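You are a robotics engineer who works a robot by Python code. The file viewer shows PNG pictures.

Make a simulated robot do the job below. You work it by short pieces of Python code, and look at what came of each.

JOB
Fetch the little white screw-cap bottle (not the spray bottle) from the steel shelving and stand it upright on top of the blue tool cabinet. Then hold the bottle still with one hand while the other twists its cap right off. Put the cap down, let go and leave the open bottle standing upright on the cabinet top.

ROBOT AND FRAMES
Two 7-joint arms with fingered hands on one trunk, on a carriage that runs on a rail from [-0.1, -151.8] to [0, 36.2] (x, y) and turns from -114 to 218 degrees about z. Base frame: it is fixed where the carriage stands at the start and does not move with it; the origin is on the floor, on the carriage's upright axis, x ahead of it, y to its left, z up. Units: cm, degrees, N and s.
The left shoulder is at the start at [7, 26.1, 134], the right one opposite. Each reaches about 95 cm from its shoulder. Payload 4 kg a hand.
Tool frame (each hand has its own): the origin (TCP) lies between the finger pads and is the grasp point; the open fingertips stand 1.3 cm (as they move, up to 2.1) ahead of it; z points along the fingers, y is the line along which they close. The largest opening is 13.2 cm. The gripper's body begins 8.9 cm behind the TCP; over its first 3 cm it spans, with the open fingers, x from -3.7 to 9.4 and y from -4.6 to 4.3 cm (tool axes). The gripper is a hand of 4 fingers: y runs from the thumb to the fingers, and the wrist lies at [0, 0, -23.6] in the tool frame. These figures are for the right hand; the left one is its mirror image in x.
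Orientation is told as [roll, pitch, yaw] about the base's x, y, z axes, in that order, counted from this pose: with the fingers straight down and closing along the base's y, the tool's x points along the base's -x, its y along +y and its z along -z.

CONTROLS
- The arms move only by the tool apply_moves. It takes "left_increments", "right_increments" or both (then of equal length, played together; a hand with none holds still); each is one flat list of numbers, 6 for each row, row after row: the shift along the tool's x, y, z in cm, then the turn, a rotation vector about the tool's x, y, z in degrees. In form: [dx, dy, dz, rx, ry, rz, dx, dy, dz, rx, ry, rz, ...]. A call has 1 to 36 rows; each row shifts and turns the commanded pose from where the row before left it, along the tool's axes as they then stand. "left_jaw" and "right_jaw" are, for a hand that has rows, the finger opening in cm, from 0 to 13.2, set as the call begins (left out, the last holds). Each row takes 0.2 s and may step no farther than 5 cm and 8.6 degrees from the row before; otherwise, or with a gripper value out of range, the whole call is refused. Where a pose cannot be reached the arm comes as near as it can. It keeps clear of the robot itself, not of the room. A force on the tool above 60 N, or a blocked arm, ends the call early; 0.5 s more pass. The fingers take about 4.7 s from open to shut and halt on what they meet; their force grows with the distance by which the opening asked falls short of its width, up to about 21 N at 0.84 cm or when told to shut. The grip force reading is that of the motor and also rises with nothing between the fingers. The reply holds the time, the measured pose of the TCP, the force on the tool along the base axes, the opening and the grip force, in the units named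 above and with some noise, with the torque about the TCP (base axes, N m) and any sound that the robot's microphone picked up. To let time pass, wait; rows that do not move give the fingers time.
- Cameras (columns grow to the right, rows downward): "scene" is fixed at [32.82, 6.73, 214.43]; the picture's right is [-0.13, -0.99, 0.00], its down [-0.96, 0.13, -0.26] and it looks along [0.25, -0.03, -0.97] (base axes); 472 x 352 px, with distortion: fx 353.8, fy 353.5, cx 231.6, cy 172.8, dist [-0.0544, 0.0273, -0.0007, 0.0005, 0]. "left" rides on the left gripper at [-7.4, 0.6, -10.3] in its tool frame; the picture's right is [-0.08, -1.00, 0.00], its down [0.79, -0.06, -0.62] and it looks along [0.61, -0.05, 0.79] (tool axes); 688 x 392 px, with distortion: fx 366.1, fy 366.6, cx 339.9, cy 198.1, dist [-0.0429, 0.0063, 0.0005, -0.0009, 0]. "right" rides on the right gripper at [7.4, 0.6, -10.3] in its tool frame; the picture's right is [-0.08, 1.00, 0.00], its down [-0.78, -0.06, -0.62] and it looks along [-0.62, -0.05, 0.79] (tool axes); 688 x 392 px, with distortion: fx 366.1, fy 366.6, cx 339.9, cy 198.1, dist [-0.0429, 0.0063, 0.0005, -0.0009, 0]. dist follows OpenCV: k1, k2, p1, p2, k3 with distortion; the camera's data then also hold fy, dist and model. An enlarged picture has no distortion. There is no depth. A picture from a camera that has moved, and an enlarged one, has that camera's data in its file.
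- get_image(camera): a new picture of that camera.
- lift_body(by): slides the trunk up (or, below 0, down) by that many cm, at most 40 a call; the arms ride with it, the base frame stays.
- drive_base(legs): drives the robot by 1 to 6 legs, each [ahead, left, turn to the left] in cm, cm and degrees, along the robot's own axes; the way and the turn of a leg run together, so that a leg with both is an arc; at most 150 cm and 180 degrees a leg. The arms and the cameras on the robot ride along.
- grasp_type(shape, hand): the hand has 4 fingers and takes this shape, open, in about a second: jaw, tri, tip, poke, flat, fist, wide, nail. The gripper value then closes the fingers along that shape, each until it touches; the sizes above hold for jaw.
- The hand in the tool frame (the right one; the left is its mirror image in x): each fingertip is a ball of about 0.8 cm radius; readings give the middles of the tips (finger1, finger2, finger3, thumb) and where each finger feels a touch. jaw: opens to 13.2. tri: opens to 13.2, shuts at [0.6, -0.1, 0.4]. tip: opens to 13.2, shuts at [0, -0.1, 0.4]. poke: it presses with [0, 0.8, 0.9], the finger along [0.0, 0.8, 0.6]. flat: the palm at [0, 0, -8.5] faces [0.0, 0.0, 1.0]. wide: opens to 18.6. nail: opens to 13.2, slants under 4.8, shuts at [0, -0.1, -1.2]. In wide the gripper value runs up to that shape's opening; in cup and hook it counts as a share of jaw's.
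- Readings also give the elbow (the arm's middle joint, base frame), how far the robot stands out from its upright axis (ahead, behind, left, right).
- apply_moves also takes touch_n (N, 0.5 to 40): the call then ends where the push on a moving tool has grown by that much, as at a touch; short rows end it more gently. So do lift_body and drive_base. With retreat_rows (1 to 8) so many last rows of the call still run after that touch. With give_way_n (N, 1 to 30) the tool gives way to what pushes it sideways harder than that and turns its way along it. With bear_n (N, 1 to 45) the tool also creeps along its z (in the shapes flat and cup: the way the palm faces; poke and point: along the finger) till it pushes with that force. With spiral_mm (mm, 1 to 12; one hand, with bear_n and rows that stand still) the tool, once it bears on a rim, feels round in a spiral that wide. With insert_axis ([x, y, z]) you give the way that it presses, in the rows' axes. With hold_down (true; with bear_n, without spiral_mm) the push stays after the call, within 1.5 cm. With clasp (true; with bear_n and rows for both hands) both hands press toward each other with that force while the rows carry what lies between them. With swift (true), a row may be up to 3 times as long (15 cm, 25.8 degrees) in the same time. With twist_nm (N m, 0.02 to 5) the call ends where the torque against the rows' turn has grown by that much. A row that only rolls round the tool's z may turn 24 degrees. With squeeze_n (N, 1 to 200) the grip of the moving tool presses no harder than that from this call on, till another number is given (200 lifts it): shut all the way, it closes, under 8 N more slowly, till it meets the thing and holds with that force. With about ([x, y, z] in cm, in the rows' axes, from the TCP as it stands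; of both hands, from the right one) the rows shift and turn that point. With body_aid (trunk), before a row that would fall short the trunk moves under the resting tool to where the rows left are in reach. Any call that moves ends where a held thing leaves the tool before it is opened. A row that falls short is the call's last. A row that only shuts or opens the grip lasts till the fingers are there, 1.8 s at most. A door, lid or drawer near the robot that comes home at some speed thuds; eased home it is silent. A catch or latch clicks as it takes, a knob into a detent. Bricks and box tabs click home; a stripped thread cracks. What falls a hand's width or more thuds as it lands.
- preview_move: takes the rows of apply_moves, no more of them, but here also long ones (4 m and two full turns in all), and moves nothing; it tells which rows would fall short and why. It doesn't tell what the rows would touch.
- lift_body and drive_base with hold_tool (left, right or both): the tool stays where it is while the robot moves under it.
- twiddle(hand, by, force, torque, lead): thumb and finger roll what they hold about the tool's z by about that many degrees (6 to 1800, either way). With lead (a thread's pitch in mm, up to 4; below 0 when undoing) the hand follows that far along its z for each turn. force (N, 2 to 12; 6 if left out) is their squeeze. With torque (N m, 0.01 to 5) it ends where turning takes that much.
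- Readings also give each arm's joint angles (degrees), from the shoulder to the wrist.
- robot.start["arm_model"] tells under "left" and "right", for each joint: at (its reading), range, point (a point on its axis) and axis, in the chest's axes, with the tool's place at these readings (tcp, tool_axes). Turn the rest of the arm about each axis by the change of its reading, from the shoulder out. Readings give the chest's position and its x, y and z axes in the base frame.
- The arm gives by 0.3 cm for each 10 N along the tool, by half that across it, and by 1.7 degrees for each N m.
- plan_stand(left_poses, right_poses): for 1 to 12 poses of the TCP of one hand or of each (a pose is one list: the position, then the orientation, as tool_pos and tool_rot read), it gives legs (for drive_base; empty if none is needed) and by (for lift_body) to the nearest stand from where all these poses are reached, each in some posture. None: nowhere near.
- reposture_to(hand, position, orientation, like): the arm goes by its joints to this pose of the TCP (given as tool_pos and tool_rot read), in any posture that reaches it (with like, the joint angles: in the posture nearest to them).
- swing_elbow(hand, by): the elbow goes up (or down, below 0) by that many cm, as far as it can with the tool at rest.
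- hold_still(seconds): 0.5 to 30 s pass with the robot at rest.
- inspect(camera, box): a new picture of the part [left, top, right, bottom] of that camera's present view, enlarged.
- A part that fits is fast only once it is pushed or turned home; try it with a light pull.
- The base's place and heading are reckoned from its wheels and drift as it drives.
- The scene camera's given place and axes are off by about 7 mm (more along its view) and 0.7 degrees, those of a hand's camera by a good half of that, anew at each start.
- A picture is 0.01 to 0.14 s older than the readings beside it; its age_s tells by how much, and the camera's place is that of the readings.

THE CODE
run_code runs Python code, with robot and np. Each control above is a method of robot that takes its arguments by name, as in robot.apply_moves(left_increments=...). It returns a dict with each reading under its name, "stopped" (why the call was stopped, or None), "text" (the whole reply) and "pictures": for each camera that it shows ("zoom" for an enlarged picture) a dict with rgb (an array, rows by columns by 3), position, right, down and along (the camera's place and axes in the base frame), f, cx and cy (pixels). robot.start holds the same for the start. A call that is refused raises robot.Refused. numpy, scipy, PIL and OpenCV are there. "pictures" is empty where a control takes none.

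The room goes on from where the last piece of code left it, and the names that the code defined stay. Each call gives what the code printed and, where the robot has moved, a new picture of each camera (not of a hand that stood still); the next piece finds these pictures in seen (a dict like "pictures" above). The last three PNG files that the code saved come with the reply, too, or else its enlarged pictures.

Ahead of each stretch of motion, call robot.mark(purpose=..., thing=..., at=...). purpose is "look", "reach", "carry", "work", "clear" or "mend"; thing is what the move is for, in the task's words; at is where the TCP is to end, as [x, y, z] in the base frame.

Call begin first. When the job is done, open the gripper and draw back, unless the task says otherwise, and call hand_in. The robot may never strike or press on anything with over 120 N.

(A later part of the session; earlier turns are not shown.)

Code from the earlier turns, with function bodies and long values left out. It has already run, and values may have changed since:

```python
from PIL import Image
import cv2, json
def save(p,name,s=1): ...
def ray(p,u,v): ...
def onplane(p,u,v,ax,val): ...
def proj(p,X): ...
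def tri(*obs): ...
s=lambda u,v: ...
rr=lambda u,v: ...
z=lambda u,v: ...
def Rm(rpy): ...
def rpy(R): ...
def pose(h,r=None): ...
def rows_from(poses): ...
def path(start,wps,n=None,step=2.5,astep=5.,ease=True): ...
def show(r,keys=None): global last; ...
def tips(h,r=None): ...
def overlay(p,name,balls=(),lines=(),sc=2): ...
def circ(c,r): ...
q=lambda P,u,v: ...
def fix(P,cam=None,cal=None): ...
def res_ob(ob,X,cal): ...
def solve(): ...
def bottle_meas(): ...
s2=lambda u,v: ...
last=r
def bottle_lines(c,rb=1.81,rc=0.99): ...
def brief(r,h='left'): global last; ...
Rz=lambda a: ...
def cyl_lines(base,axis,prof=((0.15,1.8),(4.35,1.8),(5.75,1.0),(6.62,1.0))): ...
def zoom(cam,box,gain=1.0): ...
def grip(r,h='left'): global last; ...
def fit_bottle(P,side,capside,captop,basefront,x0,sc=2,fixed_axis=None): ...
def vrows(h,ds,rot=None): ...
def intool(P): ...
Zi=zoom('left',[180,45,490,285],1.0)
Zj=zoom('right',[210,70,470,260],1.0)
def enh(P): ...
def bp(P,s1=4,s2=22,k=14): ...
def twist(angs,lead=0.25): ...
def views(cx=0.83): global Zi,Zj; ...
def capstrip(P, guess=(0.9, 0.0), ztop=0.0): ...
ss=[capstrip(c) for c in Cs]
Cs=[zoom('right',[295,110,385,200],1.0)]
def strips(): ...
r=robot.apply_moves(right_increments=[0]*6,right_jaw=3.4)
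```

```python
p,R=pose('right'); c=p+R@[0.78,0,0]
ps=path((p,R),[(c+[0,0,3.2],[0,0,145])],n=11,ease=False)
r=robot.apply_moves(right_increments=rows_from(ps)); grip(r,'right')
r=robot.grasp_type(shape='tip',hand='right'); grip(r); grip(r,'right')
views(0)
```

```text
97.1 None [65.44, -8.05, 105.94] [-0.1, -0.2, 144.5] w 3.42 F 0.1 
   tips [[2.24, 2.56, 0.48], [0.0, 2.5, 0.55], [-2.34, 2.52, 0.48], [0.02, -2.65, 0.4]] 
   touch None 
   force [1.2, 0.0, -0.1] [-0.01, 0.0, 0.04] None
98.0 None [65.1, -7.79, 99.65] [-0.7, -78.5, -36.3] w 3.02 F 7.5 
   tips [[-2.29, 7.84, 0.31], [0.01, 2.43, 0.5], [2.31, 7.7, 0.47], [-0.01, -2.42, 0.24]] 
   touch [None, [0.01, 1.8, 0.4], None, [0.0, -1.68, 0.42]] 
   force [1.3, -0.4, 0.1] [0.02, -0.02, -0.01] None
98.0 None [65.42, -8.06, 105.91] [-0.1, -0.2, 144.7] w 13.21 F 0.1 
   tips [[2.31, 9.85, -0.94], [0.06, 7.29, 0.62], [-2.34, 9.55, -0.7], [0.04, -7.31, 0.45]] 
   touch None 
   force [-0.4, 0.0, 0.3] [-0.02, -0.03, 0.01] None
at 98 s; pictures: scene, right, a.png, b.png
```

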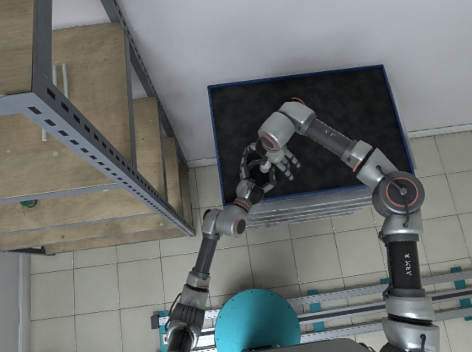

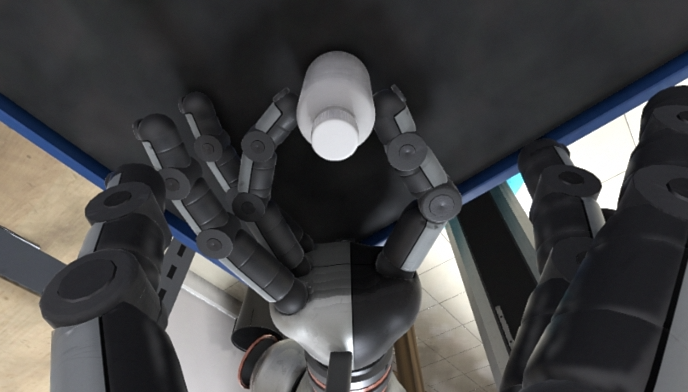

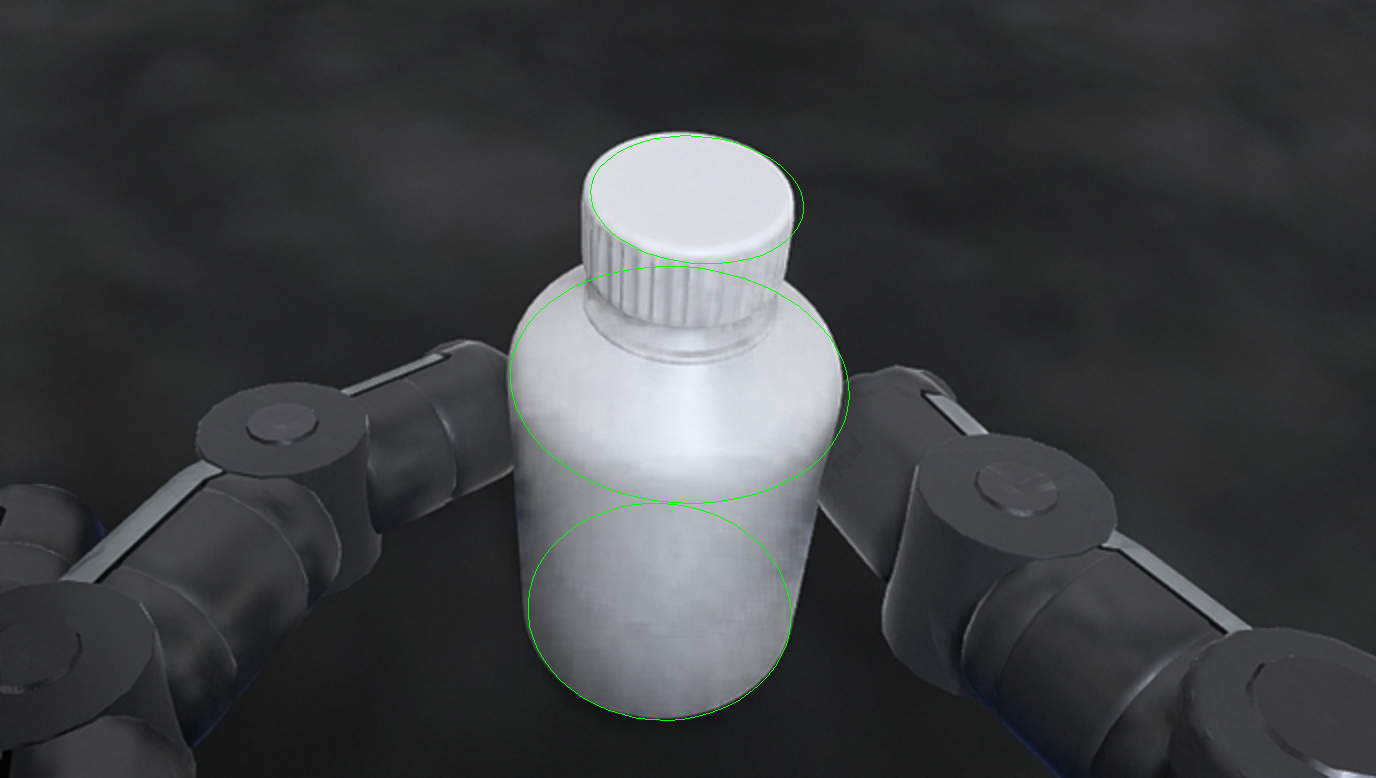

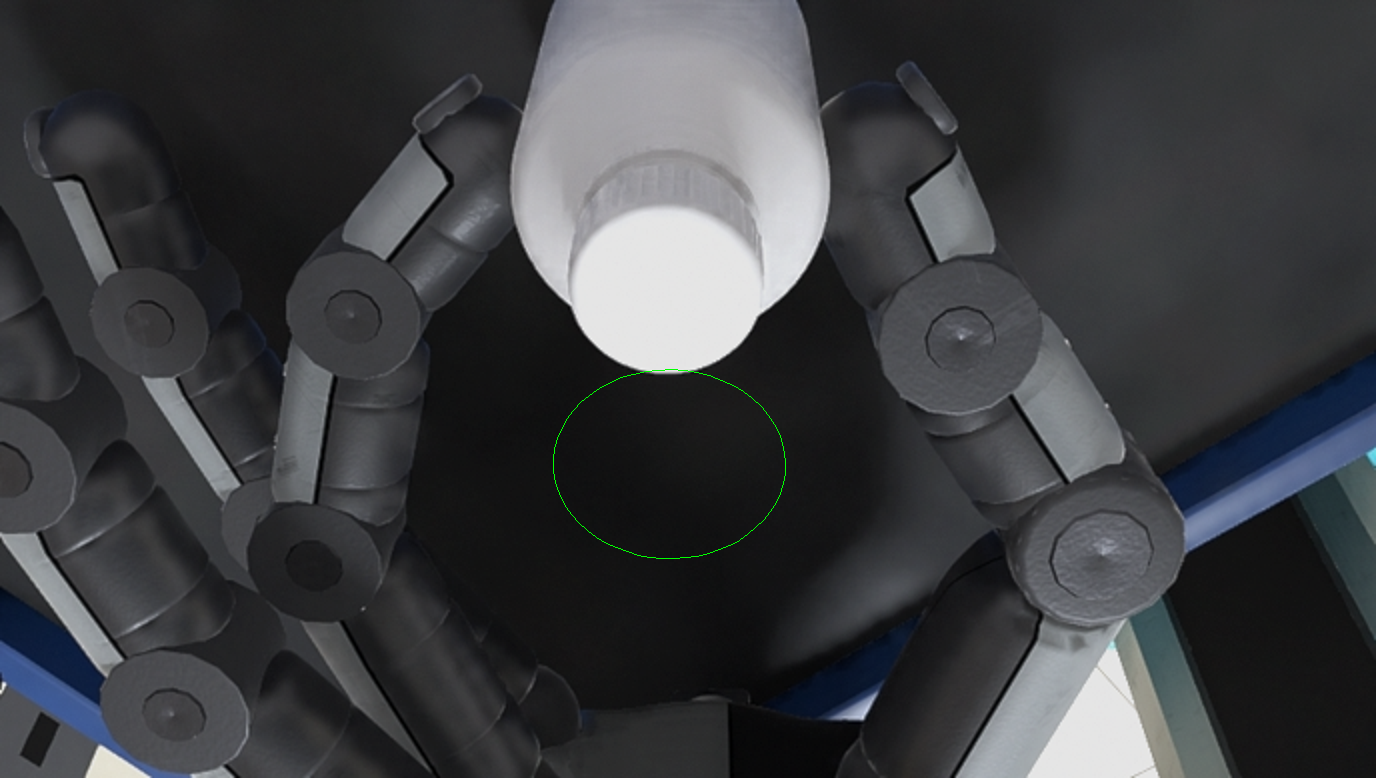

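```python
F=fix(intool(Zj)); p,R=pose('right')
ct=onplane(*q(F,667,288),2,3.22); print(ct, tri(q(fix(Zi),688,194),q(fix(Zj),667,288)), p+R@ct)
c=p+R@ct+[0,0,0.03]
robot.mark(purpose='reach',thing='bottle cap',at=[float(v) for v in c])
y0=last['right_tool_rot'][2]
yaws=y0+np.cumsum([0.5,1,1,1.5,1.5,2,2,3,3,4,5,6,7,8,8,8,7,5,2,0]); print(yaws[-1])
fz=np.r_[np.zeros(9),0.03,0.08,0.15,0.25,0.37,0.5,0.63,0.76,0.87,0.95,1]
ps=[(p,R)]+[(p+(c-p)*f_,Rm([0,0,y_])) for f_,y_ in zip(fz,yaws)]
r=robot.apply_moves(right_increments=rows_from(ps),right_jaw=2.8); grip(r); grip(r,'right')
views(0)
```

```text
[-0.05 -0.06  3.22] (array([ 65.58,  -8.04, 102.59]), [0.05484680103473178, 0.05484680103472857]) [ 65.41  -7.98 102.69]
220.2
102.3 None [65.1, -7.78, 99.65] [-0.7, -78.5, -36.3] w 3.05 F 6.8 
   tips [[-2.29, 7.84, 0.31], [-0.03, 2.35, 0.5], [2.31, 7.7, 0.47], [-0.01, -2.42, 0.24]] 
   touch [None, [0.01, 1.7, 0.5], None, [-0.02, -1.7, 0.33]] 
   force [-0.4, -0.5, 0.0] [0.02, -0.01, -0.01] None
102.3 None [65.32, -8.17, 102.62] [-0.1, -0.3, -139.6] w 2.86 F 0.0 
   tips [[2.35, 10.2, -1.22], [0.0, 2.11, 0.5], [-2.33, 10.3, -1.16], [0.02, -2.37, 0.3]] 
   touch None 
   force [-0.4, 0.4, -0.6] [-0.04, -0.03, -0.02] None
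at 102 s; pictures: scene, right, a.png, b.png
```

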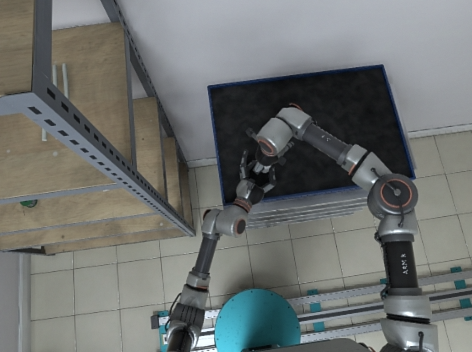

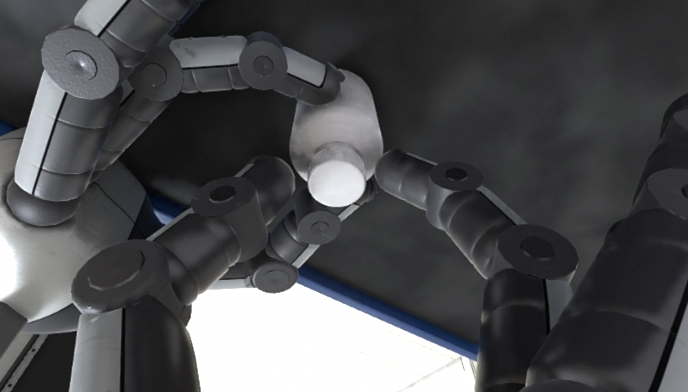

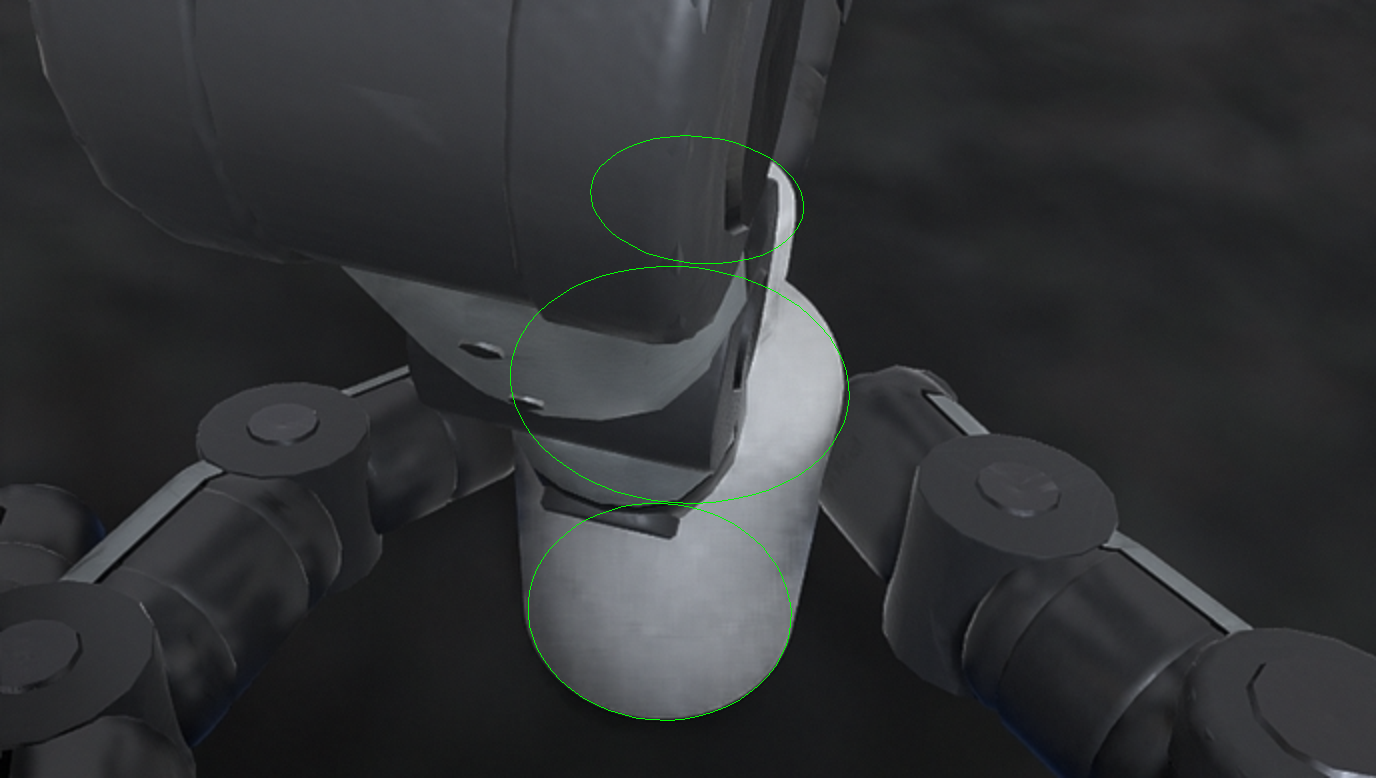

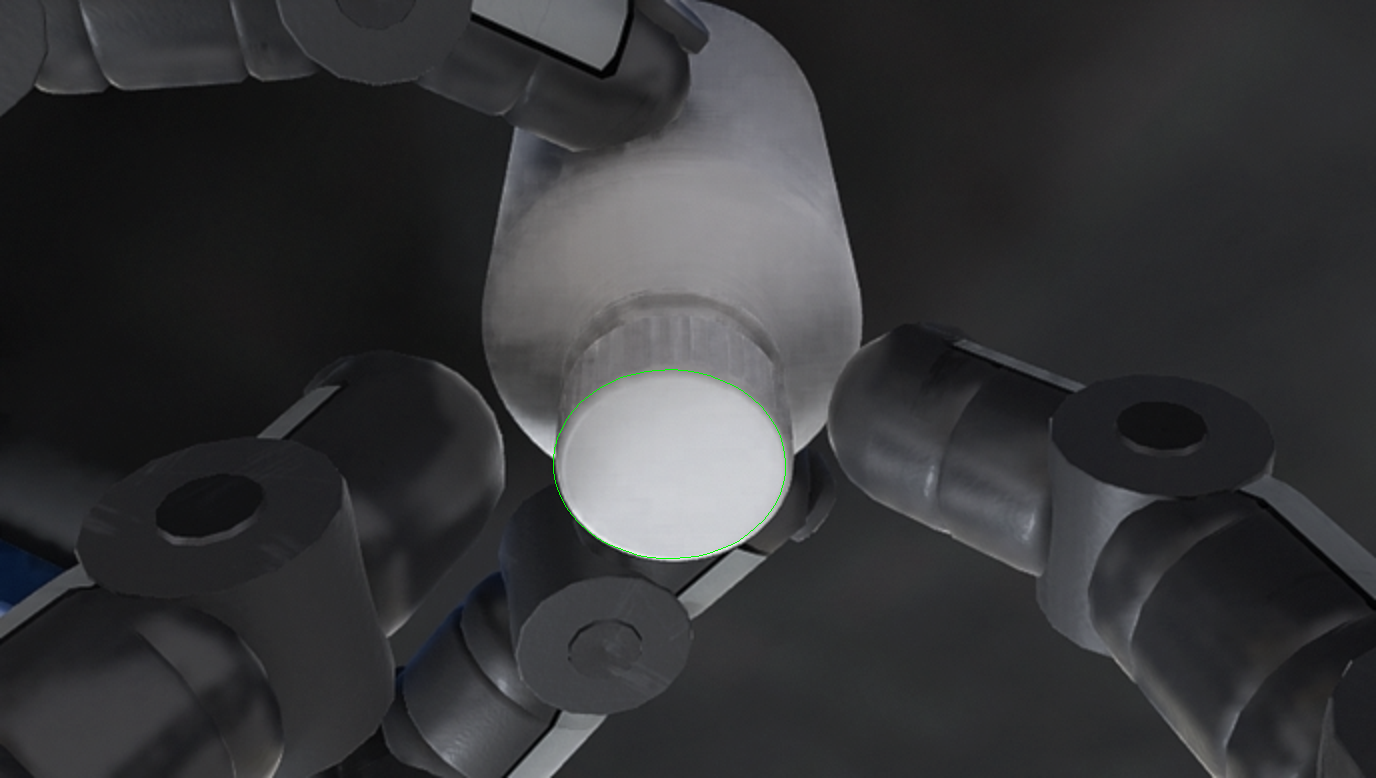

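```python
r=robot.apply_moves(right_increments=[0,0.02,-0.03,0,0,0]+[0]*6*4,right_jaw=0,squeeze_n=7); grip(r,'right')
r=robot.apply_moves(left_increments=[0]*6*2,right_increments=[0]*6*2,left_jaw=0,right_jaw=0,squeeze_n=15); grip(r); grip(r,'right')
r=robot.apply_moves(right_increments=[0]*6*2,right_jaw=0,squeeze_n=200); grip(r); grip(r,'right')
views(0)
```

```text
104.3 None [65.34, -8.18, 102.62] [-0.1, -0.3, -139.7] w 1.72 F 6.9 
   tips [[2.29, 8.8, 0.07], [0.03, 1.39, 0.58], [-2.28, 8.68, -0.05], [0.05, -1.86, 0.33]] 
   touch [None, [-0.13, 0.91, 0.5], None, [-0.14, -1.17, 0.32]] 
   force [0.93, -0.19, -0.32] [0.0, -0.01, -0.04] None
105.2 None [65.07, -7.79, 99.65] [-0.6, -78.7, -36.6] w 3.06 F 15.2 
   tips [[-2.31, 7.77, 0.39], [0.02, 2.17, 0.34], [2.31, 7.8, 0.4], [-0.04, -2.45, 0.37]] 
   touch [None, [0.0, 1.66, 0.39], None, [-0.03, -1.82, 0.3]] 
   force [-0.54, -0.05, 0.48] [0.04, -0.01, -0.02] None
105.2 None [65.35, -8.17, 102.63] [0.0, -0.2, -139.7] w 1.58 F 14.7 
   tips [[2.32, 8.18, 0.19], [0.03, 1.39, 0.58], [-2.33, 7.97, 0.32], [-0.02, -1.71, 0.28]] 
   touch [None, [-0.09, 0.86, 0.53], None, [-0.08, -0.99, 0.33]] 
   force [1.06, 0.2, 0.22] [0.0, -0.03, 0.05] None
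105.8 None [65.06, -7.81, 99.66] [-0.4, -78.5, -36.8] w 3.05 F 14.9 
   tips [[-2.31, 7.77, 0.39], [0.02, 2.17, 0.34], [2.31, 7.8, 0.4], [-0.03, -2.5, 0.33]] 
   touch [None, [0.0, 1.75, 0.39], None, [0.0, -1.84, 0.31]] 
   force [-1.55, -0.87, 0.5] [0.03, -0.05, 0.04] None
105.8 None [65.37, -8.16, 102.62] [0.0, -0.2, -139.7] w 1.58 F 21.4 
   tips [[2.3, 7.74, 0.3], [0.03, 1.39, 0.58], [-2.33, 7.96, 0.44], [-0.03, -1.57, 0.21]] 
   touch [None, [-0.05, 0.86, 0.53], None, [-0.21, -0.98, 0.26]] 
   force [1.64, 0.77, -0.3] [-0.01, -0.01, 0.0] None
at 106 s; pictures: scene, right, a.png, b.png
```

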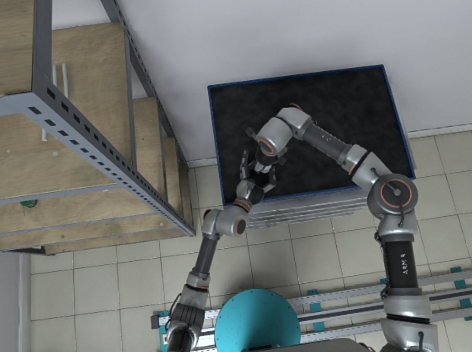

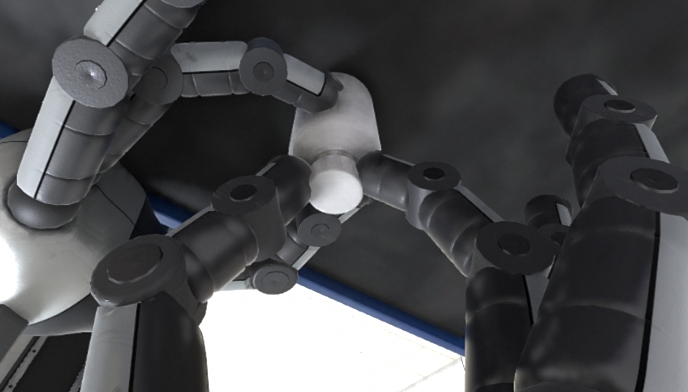

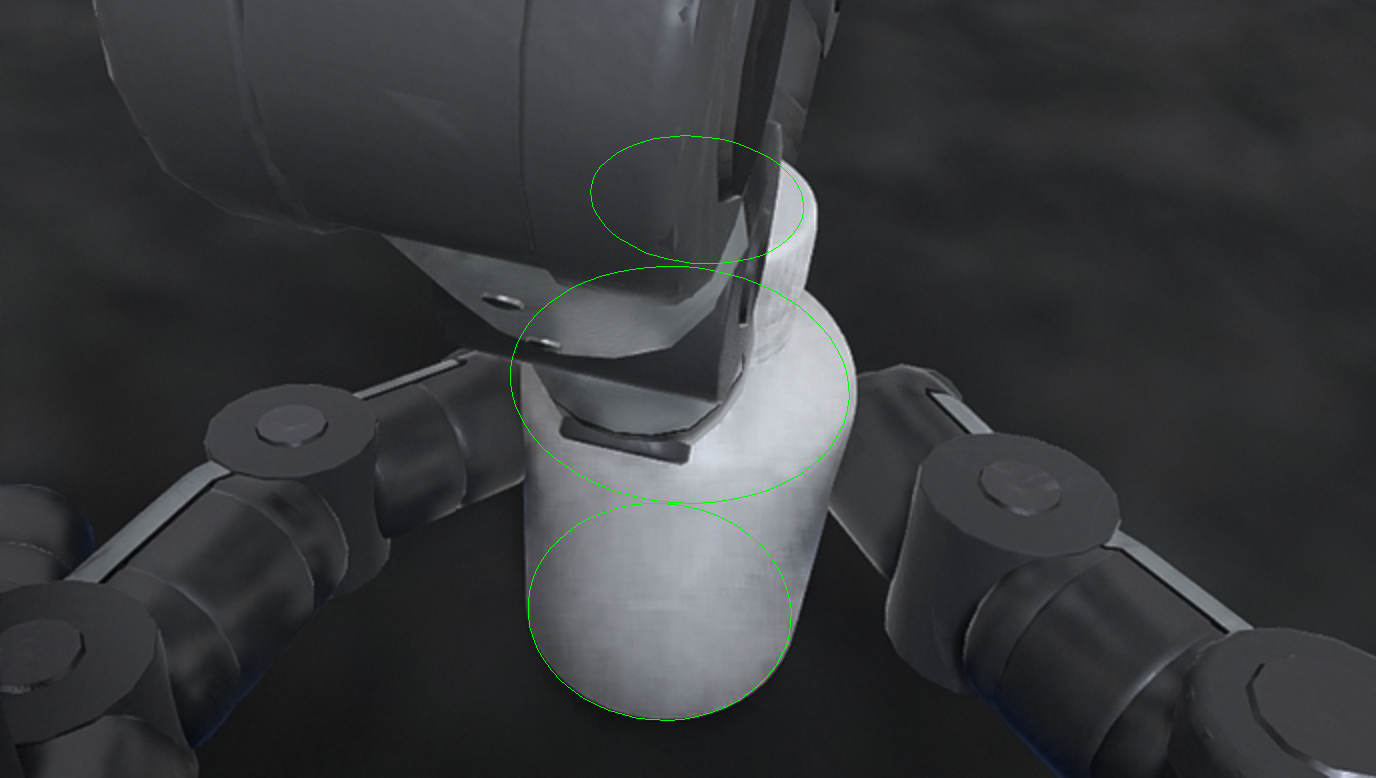

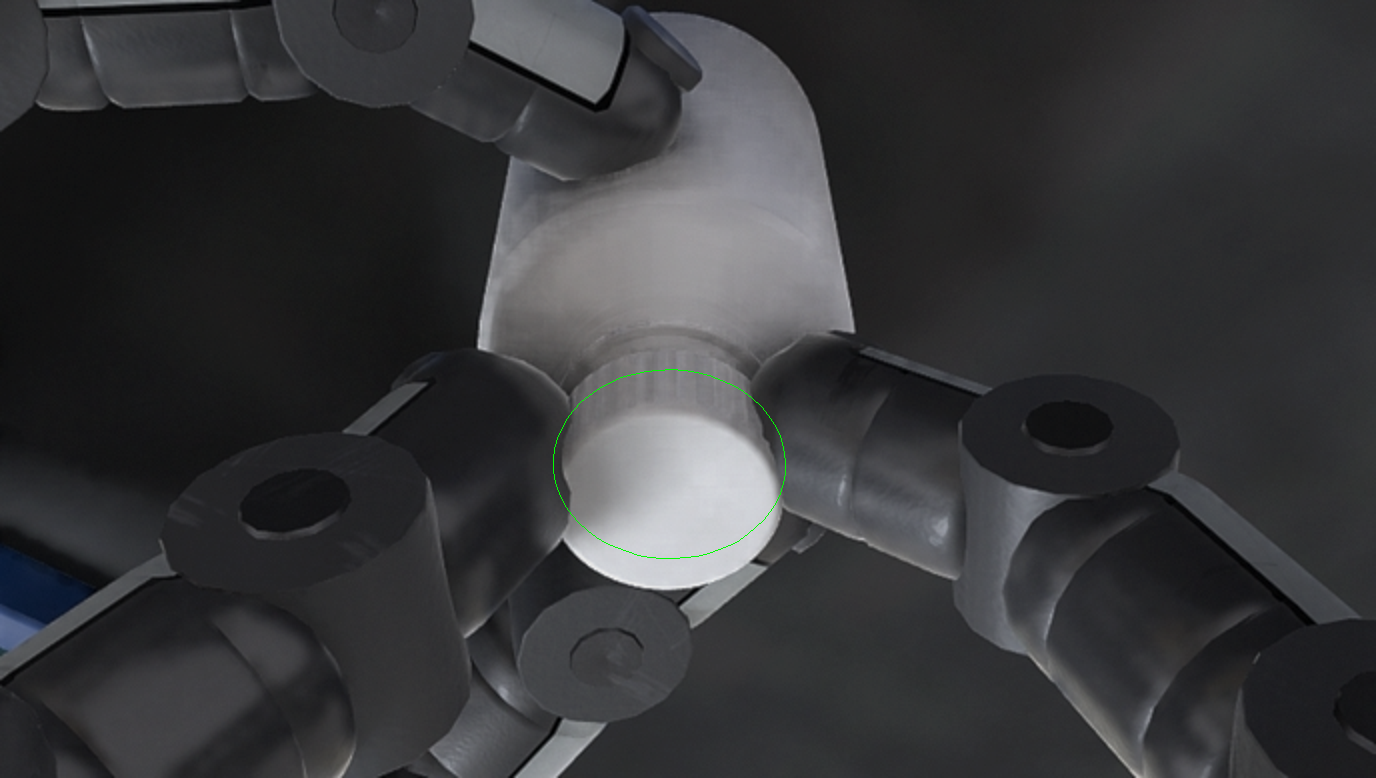

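```python
robot.mark(purpose='work',thing='bottle cap',at=[65.3,-8.2,102.7])
def strips(guess):
    ss=[capstrip(c,guess) for c in Cs]; print([np.round(c,2) for c,_ in ss])
    Image.fromarray(np.vstack([s_ for _,s_ in ss])).resize((1344,180*len(ss))).save('c.png')
cbox=[295,135,385,225]
Cs=[zoom('right',cbox,1.0)]
r=robot.apply_moves(right_increments=[-0.05,0,0,0,0,-3]*2,about=[-0.3,0,0],twist_nm=0.35); grip(r); grip(r,'right')
Cs.append(zoom('right',cbox,1.0))
strips((-0.35,0));views(0)
```

```text
106.7 None [65.08, -7.77, 99.66] [-0.6, -78.6, -36.6] w 3.05 F 14.9 
   tips [[-2.31, 7.77, 0.39], [0.02, 2.17, 0.34], [2.31, 7.8, 0.4], [-0.02, -2.43, 0.29]] 
   touch [None, [0.07, 1.63, 0.4], None, [-0.02, -1.74, 0.31]] 
   force [-0.9, -1.6, 0.4] [0.0, -0.02, 0.03] None
106.7 None [65.34, -8.22, 102.6] [0.1, -0.2, -133.8] w 1.58 F 9.7 
   tips [[2.3, 7.74, 0.3], [0.03, 1.39, 0.58], [-2.33, 7.79, 0.43], [-0.03, -1.57, 0.21]] 
   touch [None, [0.0, 0.86, 0.46], None, [0.07, -0.97, 0.16]] 
   force [1.4, 0.2, 0.3] [-0.03, -0.03, -0.04] None
[array([-0.35, -0.07]), array([-0.23, -0.07])]
at 107 s; pictures: scene, right, c.png, a.png, b.png
```

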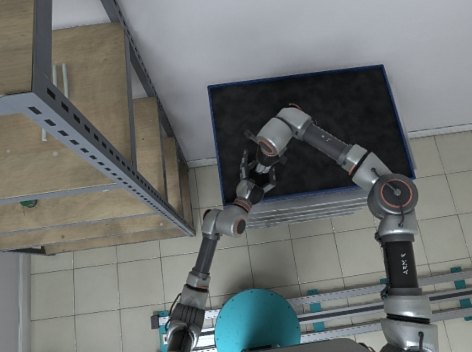

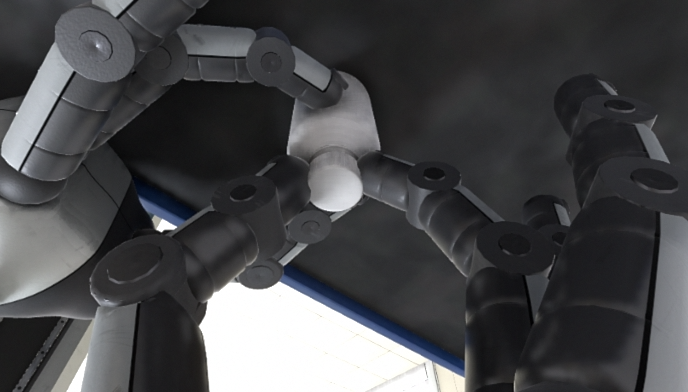

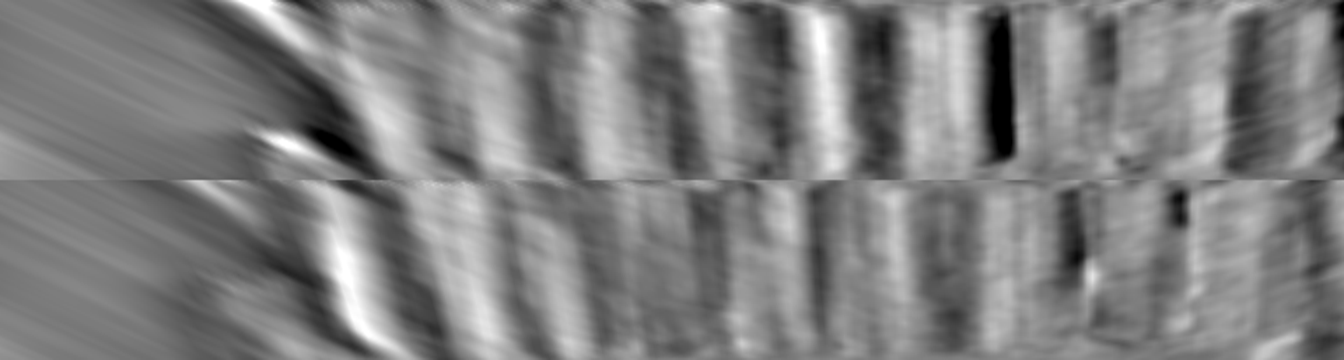

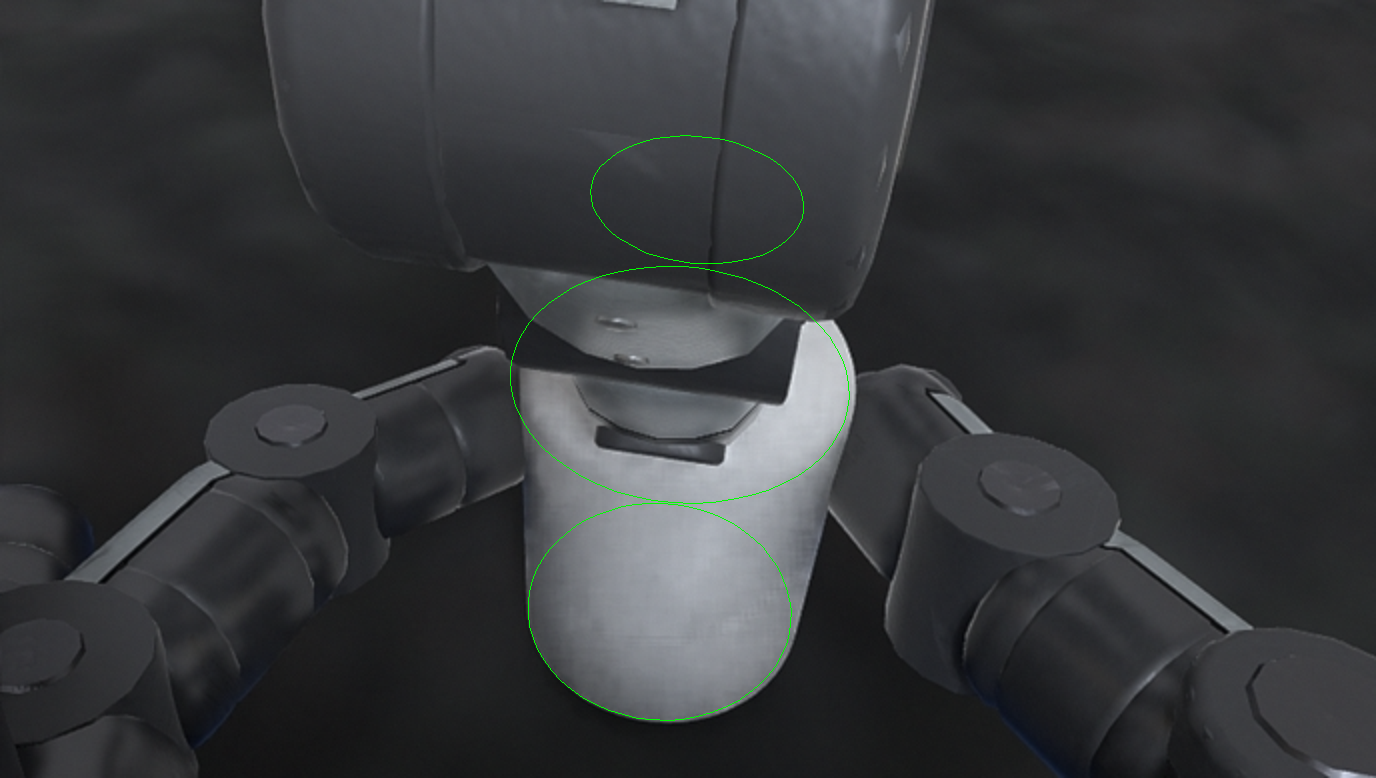

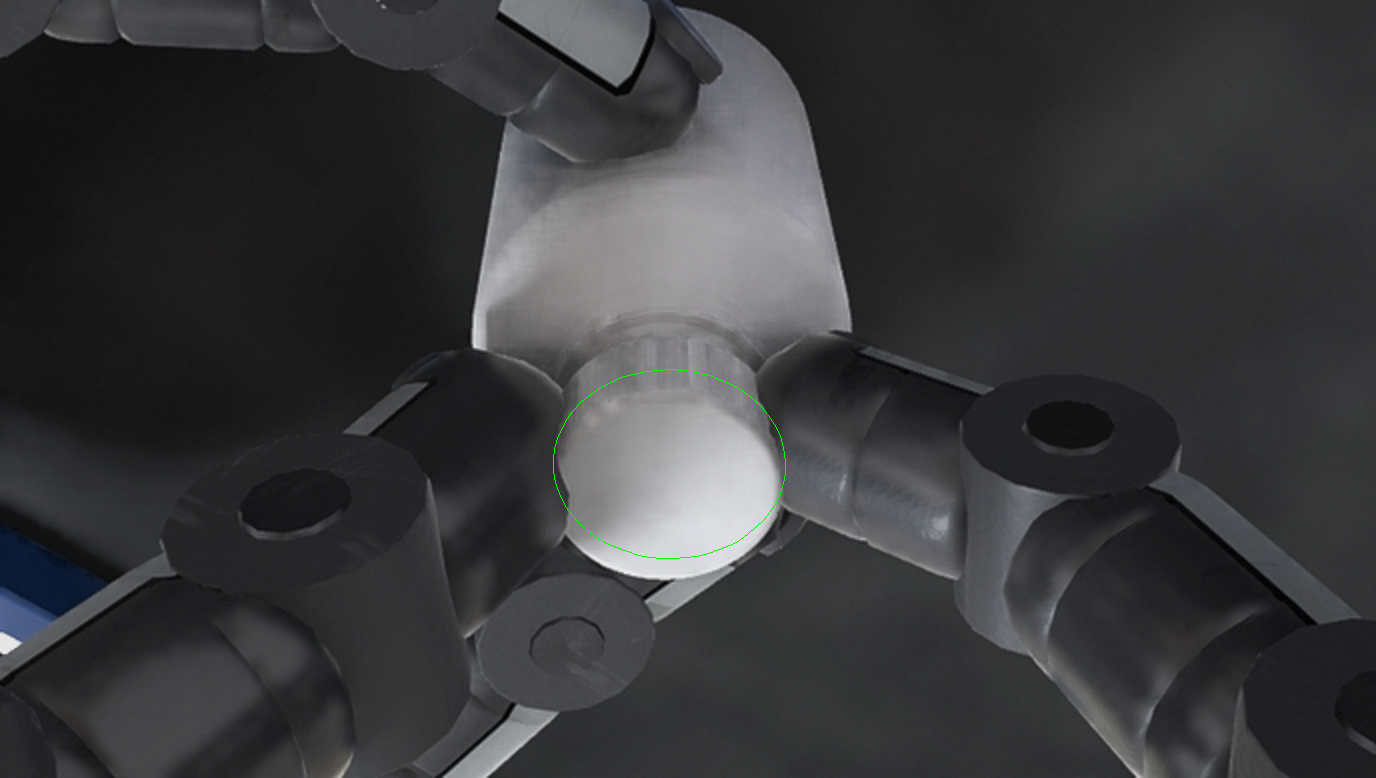

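```python
def short(r):
    global last
    last=r; p,R=pose('right')
    f=0.5*(np.array(r['right_ft_force'])-np.array(r['left_ft_force']))
    print(r['t'],r['stopped'],'yaw',r['right_tool_rot'][2],'z',r['right_tool_pos'][2],'FR',r['right_gripper_force'],'FL',r['left_gripper_force'],'w',r['right_gripper_width'],r['left_gripper_width'],'Tz',r['right_ft_torque'][2],r['left_ft_torque'][2],'f_tool',R.T@f,'fz',r['right_ft_force'][2],r['left_ft_force'][2],r.get('heard'),'\n    ',r['right_fingertips'][1],r['right_fingertips'][3],r.get('right_touch'))
    return R.T@f
Cs=Cs[-1:]
for i in range(3):
    kw=dict(right_jaw=0,squeeze_n=19) if i==0 else {}
    r=robot.apply_moves(right_increments=[-0.04 if i==0 else 0,0,0,0,0,-2.5]*2,about=[-0.15,-0.05,0],twist_nm=0.35,**kw); f=short(r)
    Cs.append(zoom('right',cbox,1.0))
    if r['stopped'] or abs(f[0])>3.5: break
strips((-0.15,0));views(0)
```

```text
107.6 None yaw -128.9 z 102.63 FR 13.5 FL 14.8 w 1.55 3.05 Tz -0.05 0.08 f_tool [1.29 0.56 0.39] fz 0.8 1.6 None 
     [0.02, 1.53, 0.53] [0.01, -1.74, 0.35] [None, [-0.02, 0.91, 0.53], None, [-0.02, -0.95, 0.17]]
108.3 None yaw -123.9 z 102.62 FR 18.8 FL 15.3 w 1.46 3.05 Tz -0.11 0.13 f_tool [1.63 0.72 0.94] fz 0.2 2.1 None 
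     [0.0, 1.4, 0.48] [-0.04, -1.55, 0.24] [None, [0.0, 0.82, 0.47], None, [-0.19, -1.05, 0.15]]
109.0 None yaw -119.0 z 102.71 FR 19.1 FL 15.0 w 1.46 3.05 Tz -0.17 0.12 f_tool [2.1  0.9  0.65] fz -0.3 1.0 None 
     [0.0, 1.4, 0.48] [-0.04, -1.55, 0.24] [None, [-0.09, 1.07, 0.54], None, [-0.14, -0.99, 0.2]]
[array([-0.22, -0.07]), array([-0.15, -0.07]), array([-0.18, -0.05]), array([-0.25, -0.05])]
at 109 s; pictures: scene, right, c.png, a.png, b.png
```

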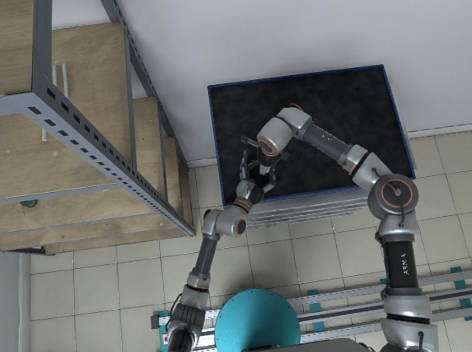

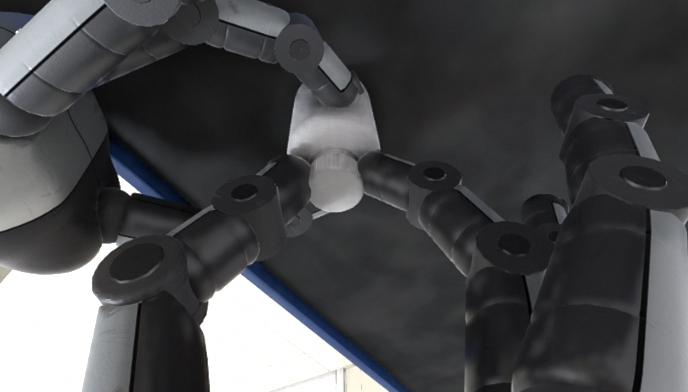

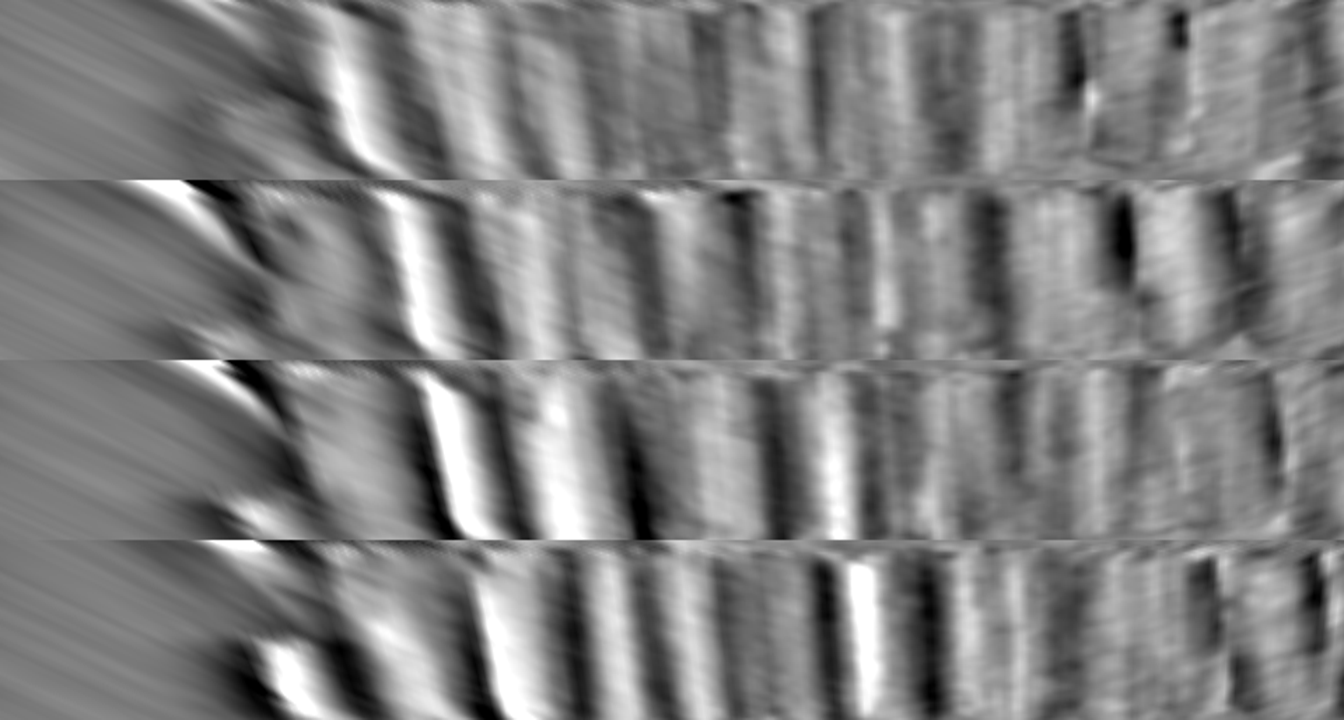

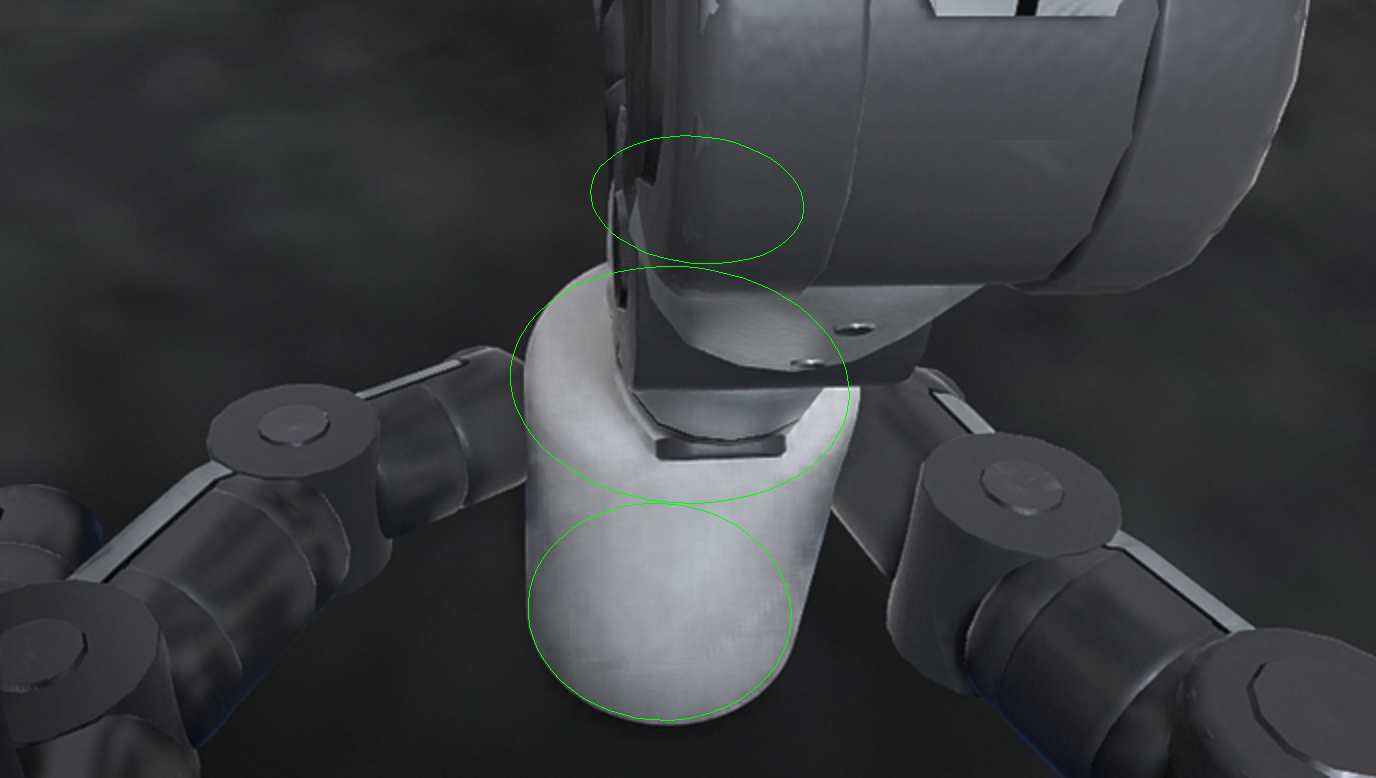

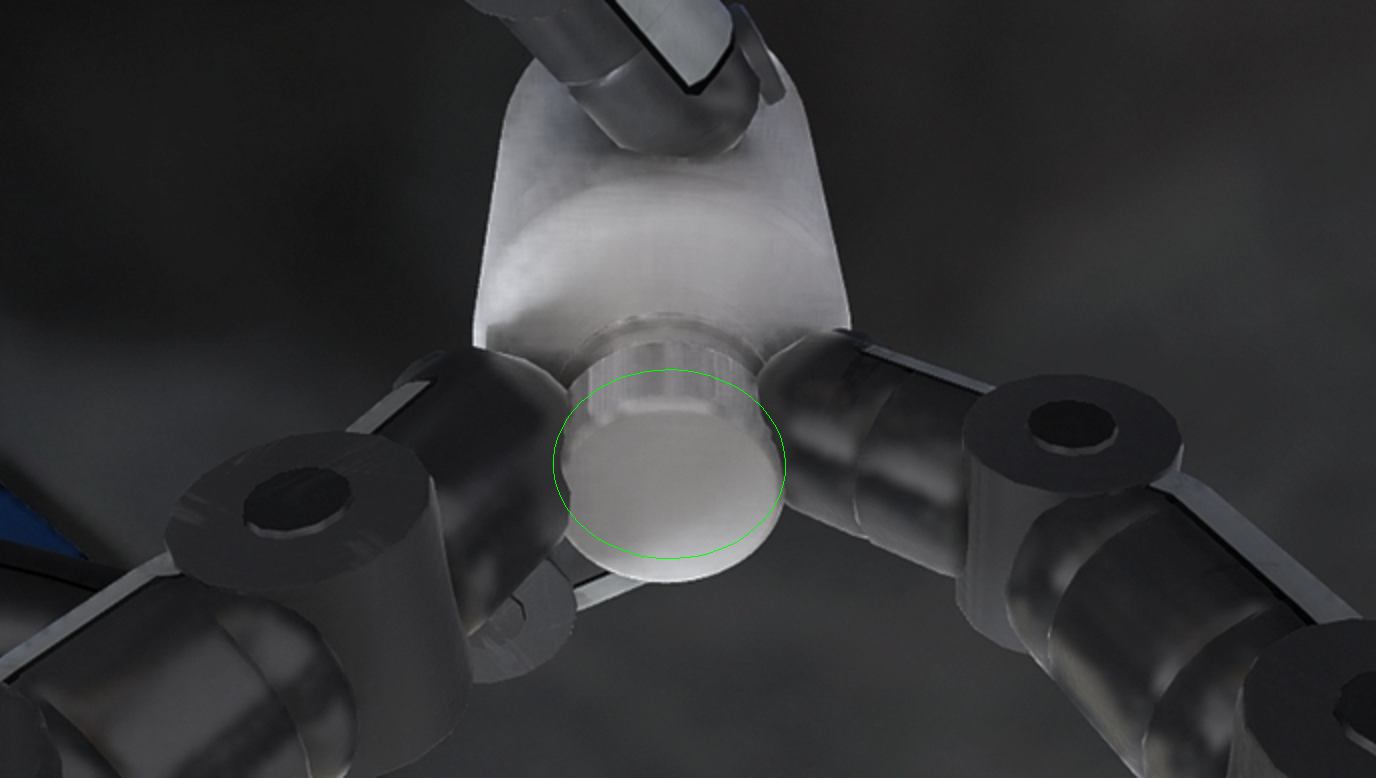

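```python
robot.mark(purpose='mend',thing='bottle cap (grip slipped)',at=[65.4,-8.1,105.9])
r=robot.apply_moves(left_increments=[0]*6*2,right_increments=[0.05,0.02,0,0,0,2.0]*2,left_jaw=0,right_jaw=0,squeeze_n=7); short(r)
r=robot.apply_moves(right_increments=[0]*6,right_jaw=3.2); short(r)
p,R=pose('right')
ps=path((p,R),[([65.42,-8.06,105.9],[0,0,145])],n=12,ease=False)
r=robot.apply_moves(right_increments=rows_from(ps)); short(r)
r=robot.grasp_type(shape='jaw',hand='right'); grip(r); grip(r,'right')
views(0)
```

```text
109.9 None yaw -123.0 z 102.72 FR 7.9 FL 7.6 w 1.48 3.01 Tz -0.07 0.08 f_tool [0.36 1.56 0.7 ] fz -0.2 1.2 None 
     [0.01, 1.54, 0.54] [-0.07, -1.68, 0.27] [None, [-0.07, 0.85, 0.56], None, [-0.05, -0.98, 0.15]]
111.4 None yaw -122.8 z 102.74 FR 0.0 FL 7.3 w 3.43 3.12 Tz -0.01 -0.02 f_tool [-0.89 -0.08 -0.15] fz 0.2 -0.1 None 
     [0.11, 2.54, 0.5] [-0.04, -2.47, 0.22] None
114.3 None yaw 145.2 z 105.81 FR 0.0 FL 6.7 w 3.35 3.12 Tz 0.01 -0.02 f_tool [0.32 0.2  0.1 ] fz -0.5 -0.3 None 
     [-0.05, 2.42, 0.52] [-0.04, -2.47, 0.22] None
115.2 None [65.1, -7.79, 99.65] [-0.8, -78.5, -36.3] w 3.12 F 7.2 
   tips [[-2.31, 7.77, 0.39], [0.05, 2.3, 0.52], [2.32, 7.74, 0.43], [-0.04, -2.4, 0.26]] 
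   touch [None, [0.03, 1.74, 0.51], None, [-0.03, -1.61, 0.29]] 
   force [-0.2, -0.1, -0.7] [0.0, -0.02, 0.01] None
115.2 None [65.27, -8.0, 105.8] [0.0, 0.1, 145.2] w 13.15 F 0.1 
   tips [[2.28, 7.52, 0.41], [-0.02, 7.16, 0.61], [-2.31, 7.48, 0.54], [-0.05, -7.29, 0.49]] 
   touch None 
   force [0.5, -0.3, 0.6] [-0.02, 0.04, -0.07] None
at 115 s; pictures: scene, right, a.png, b.png
```

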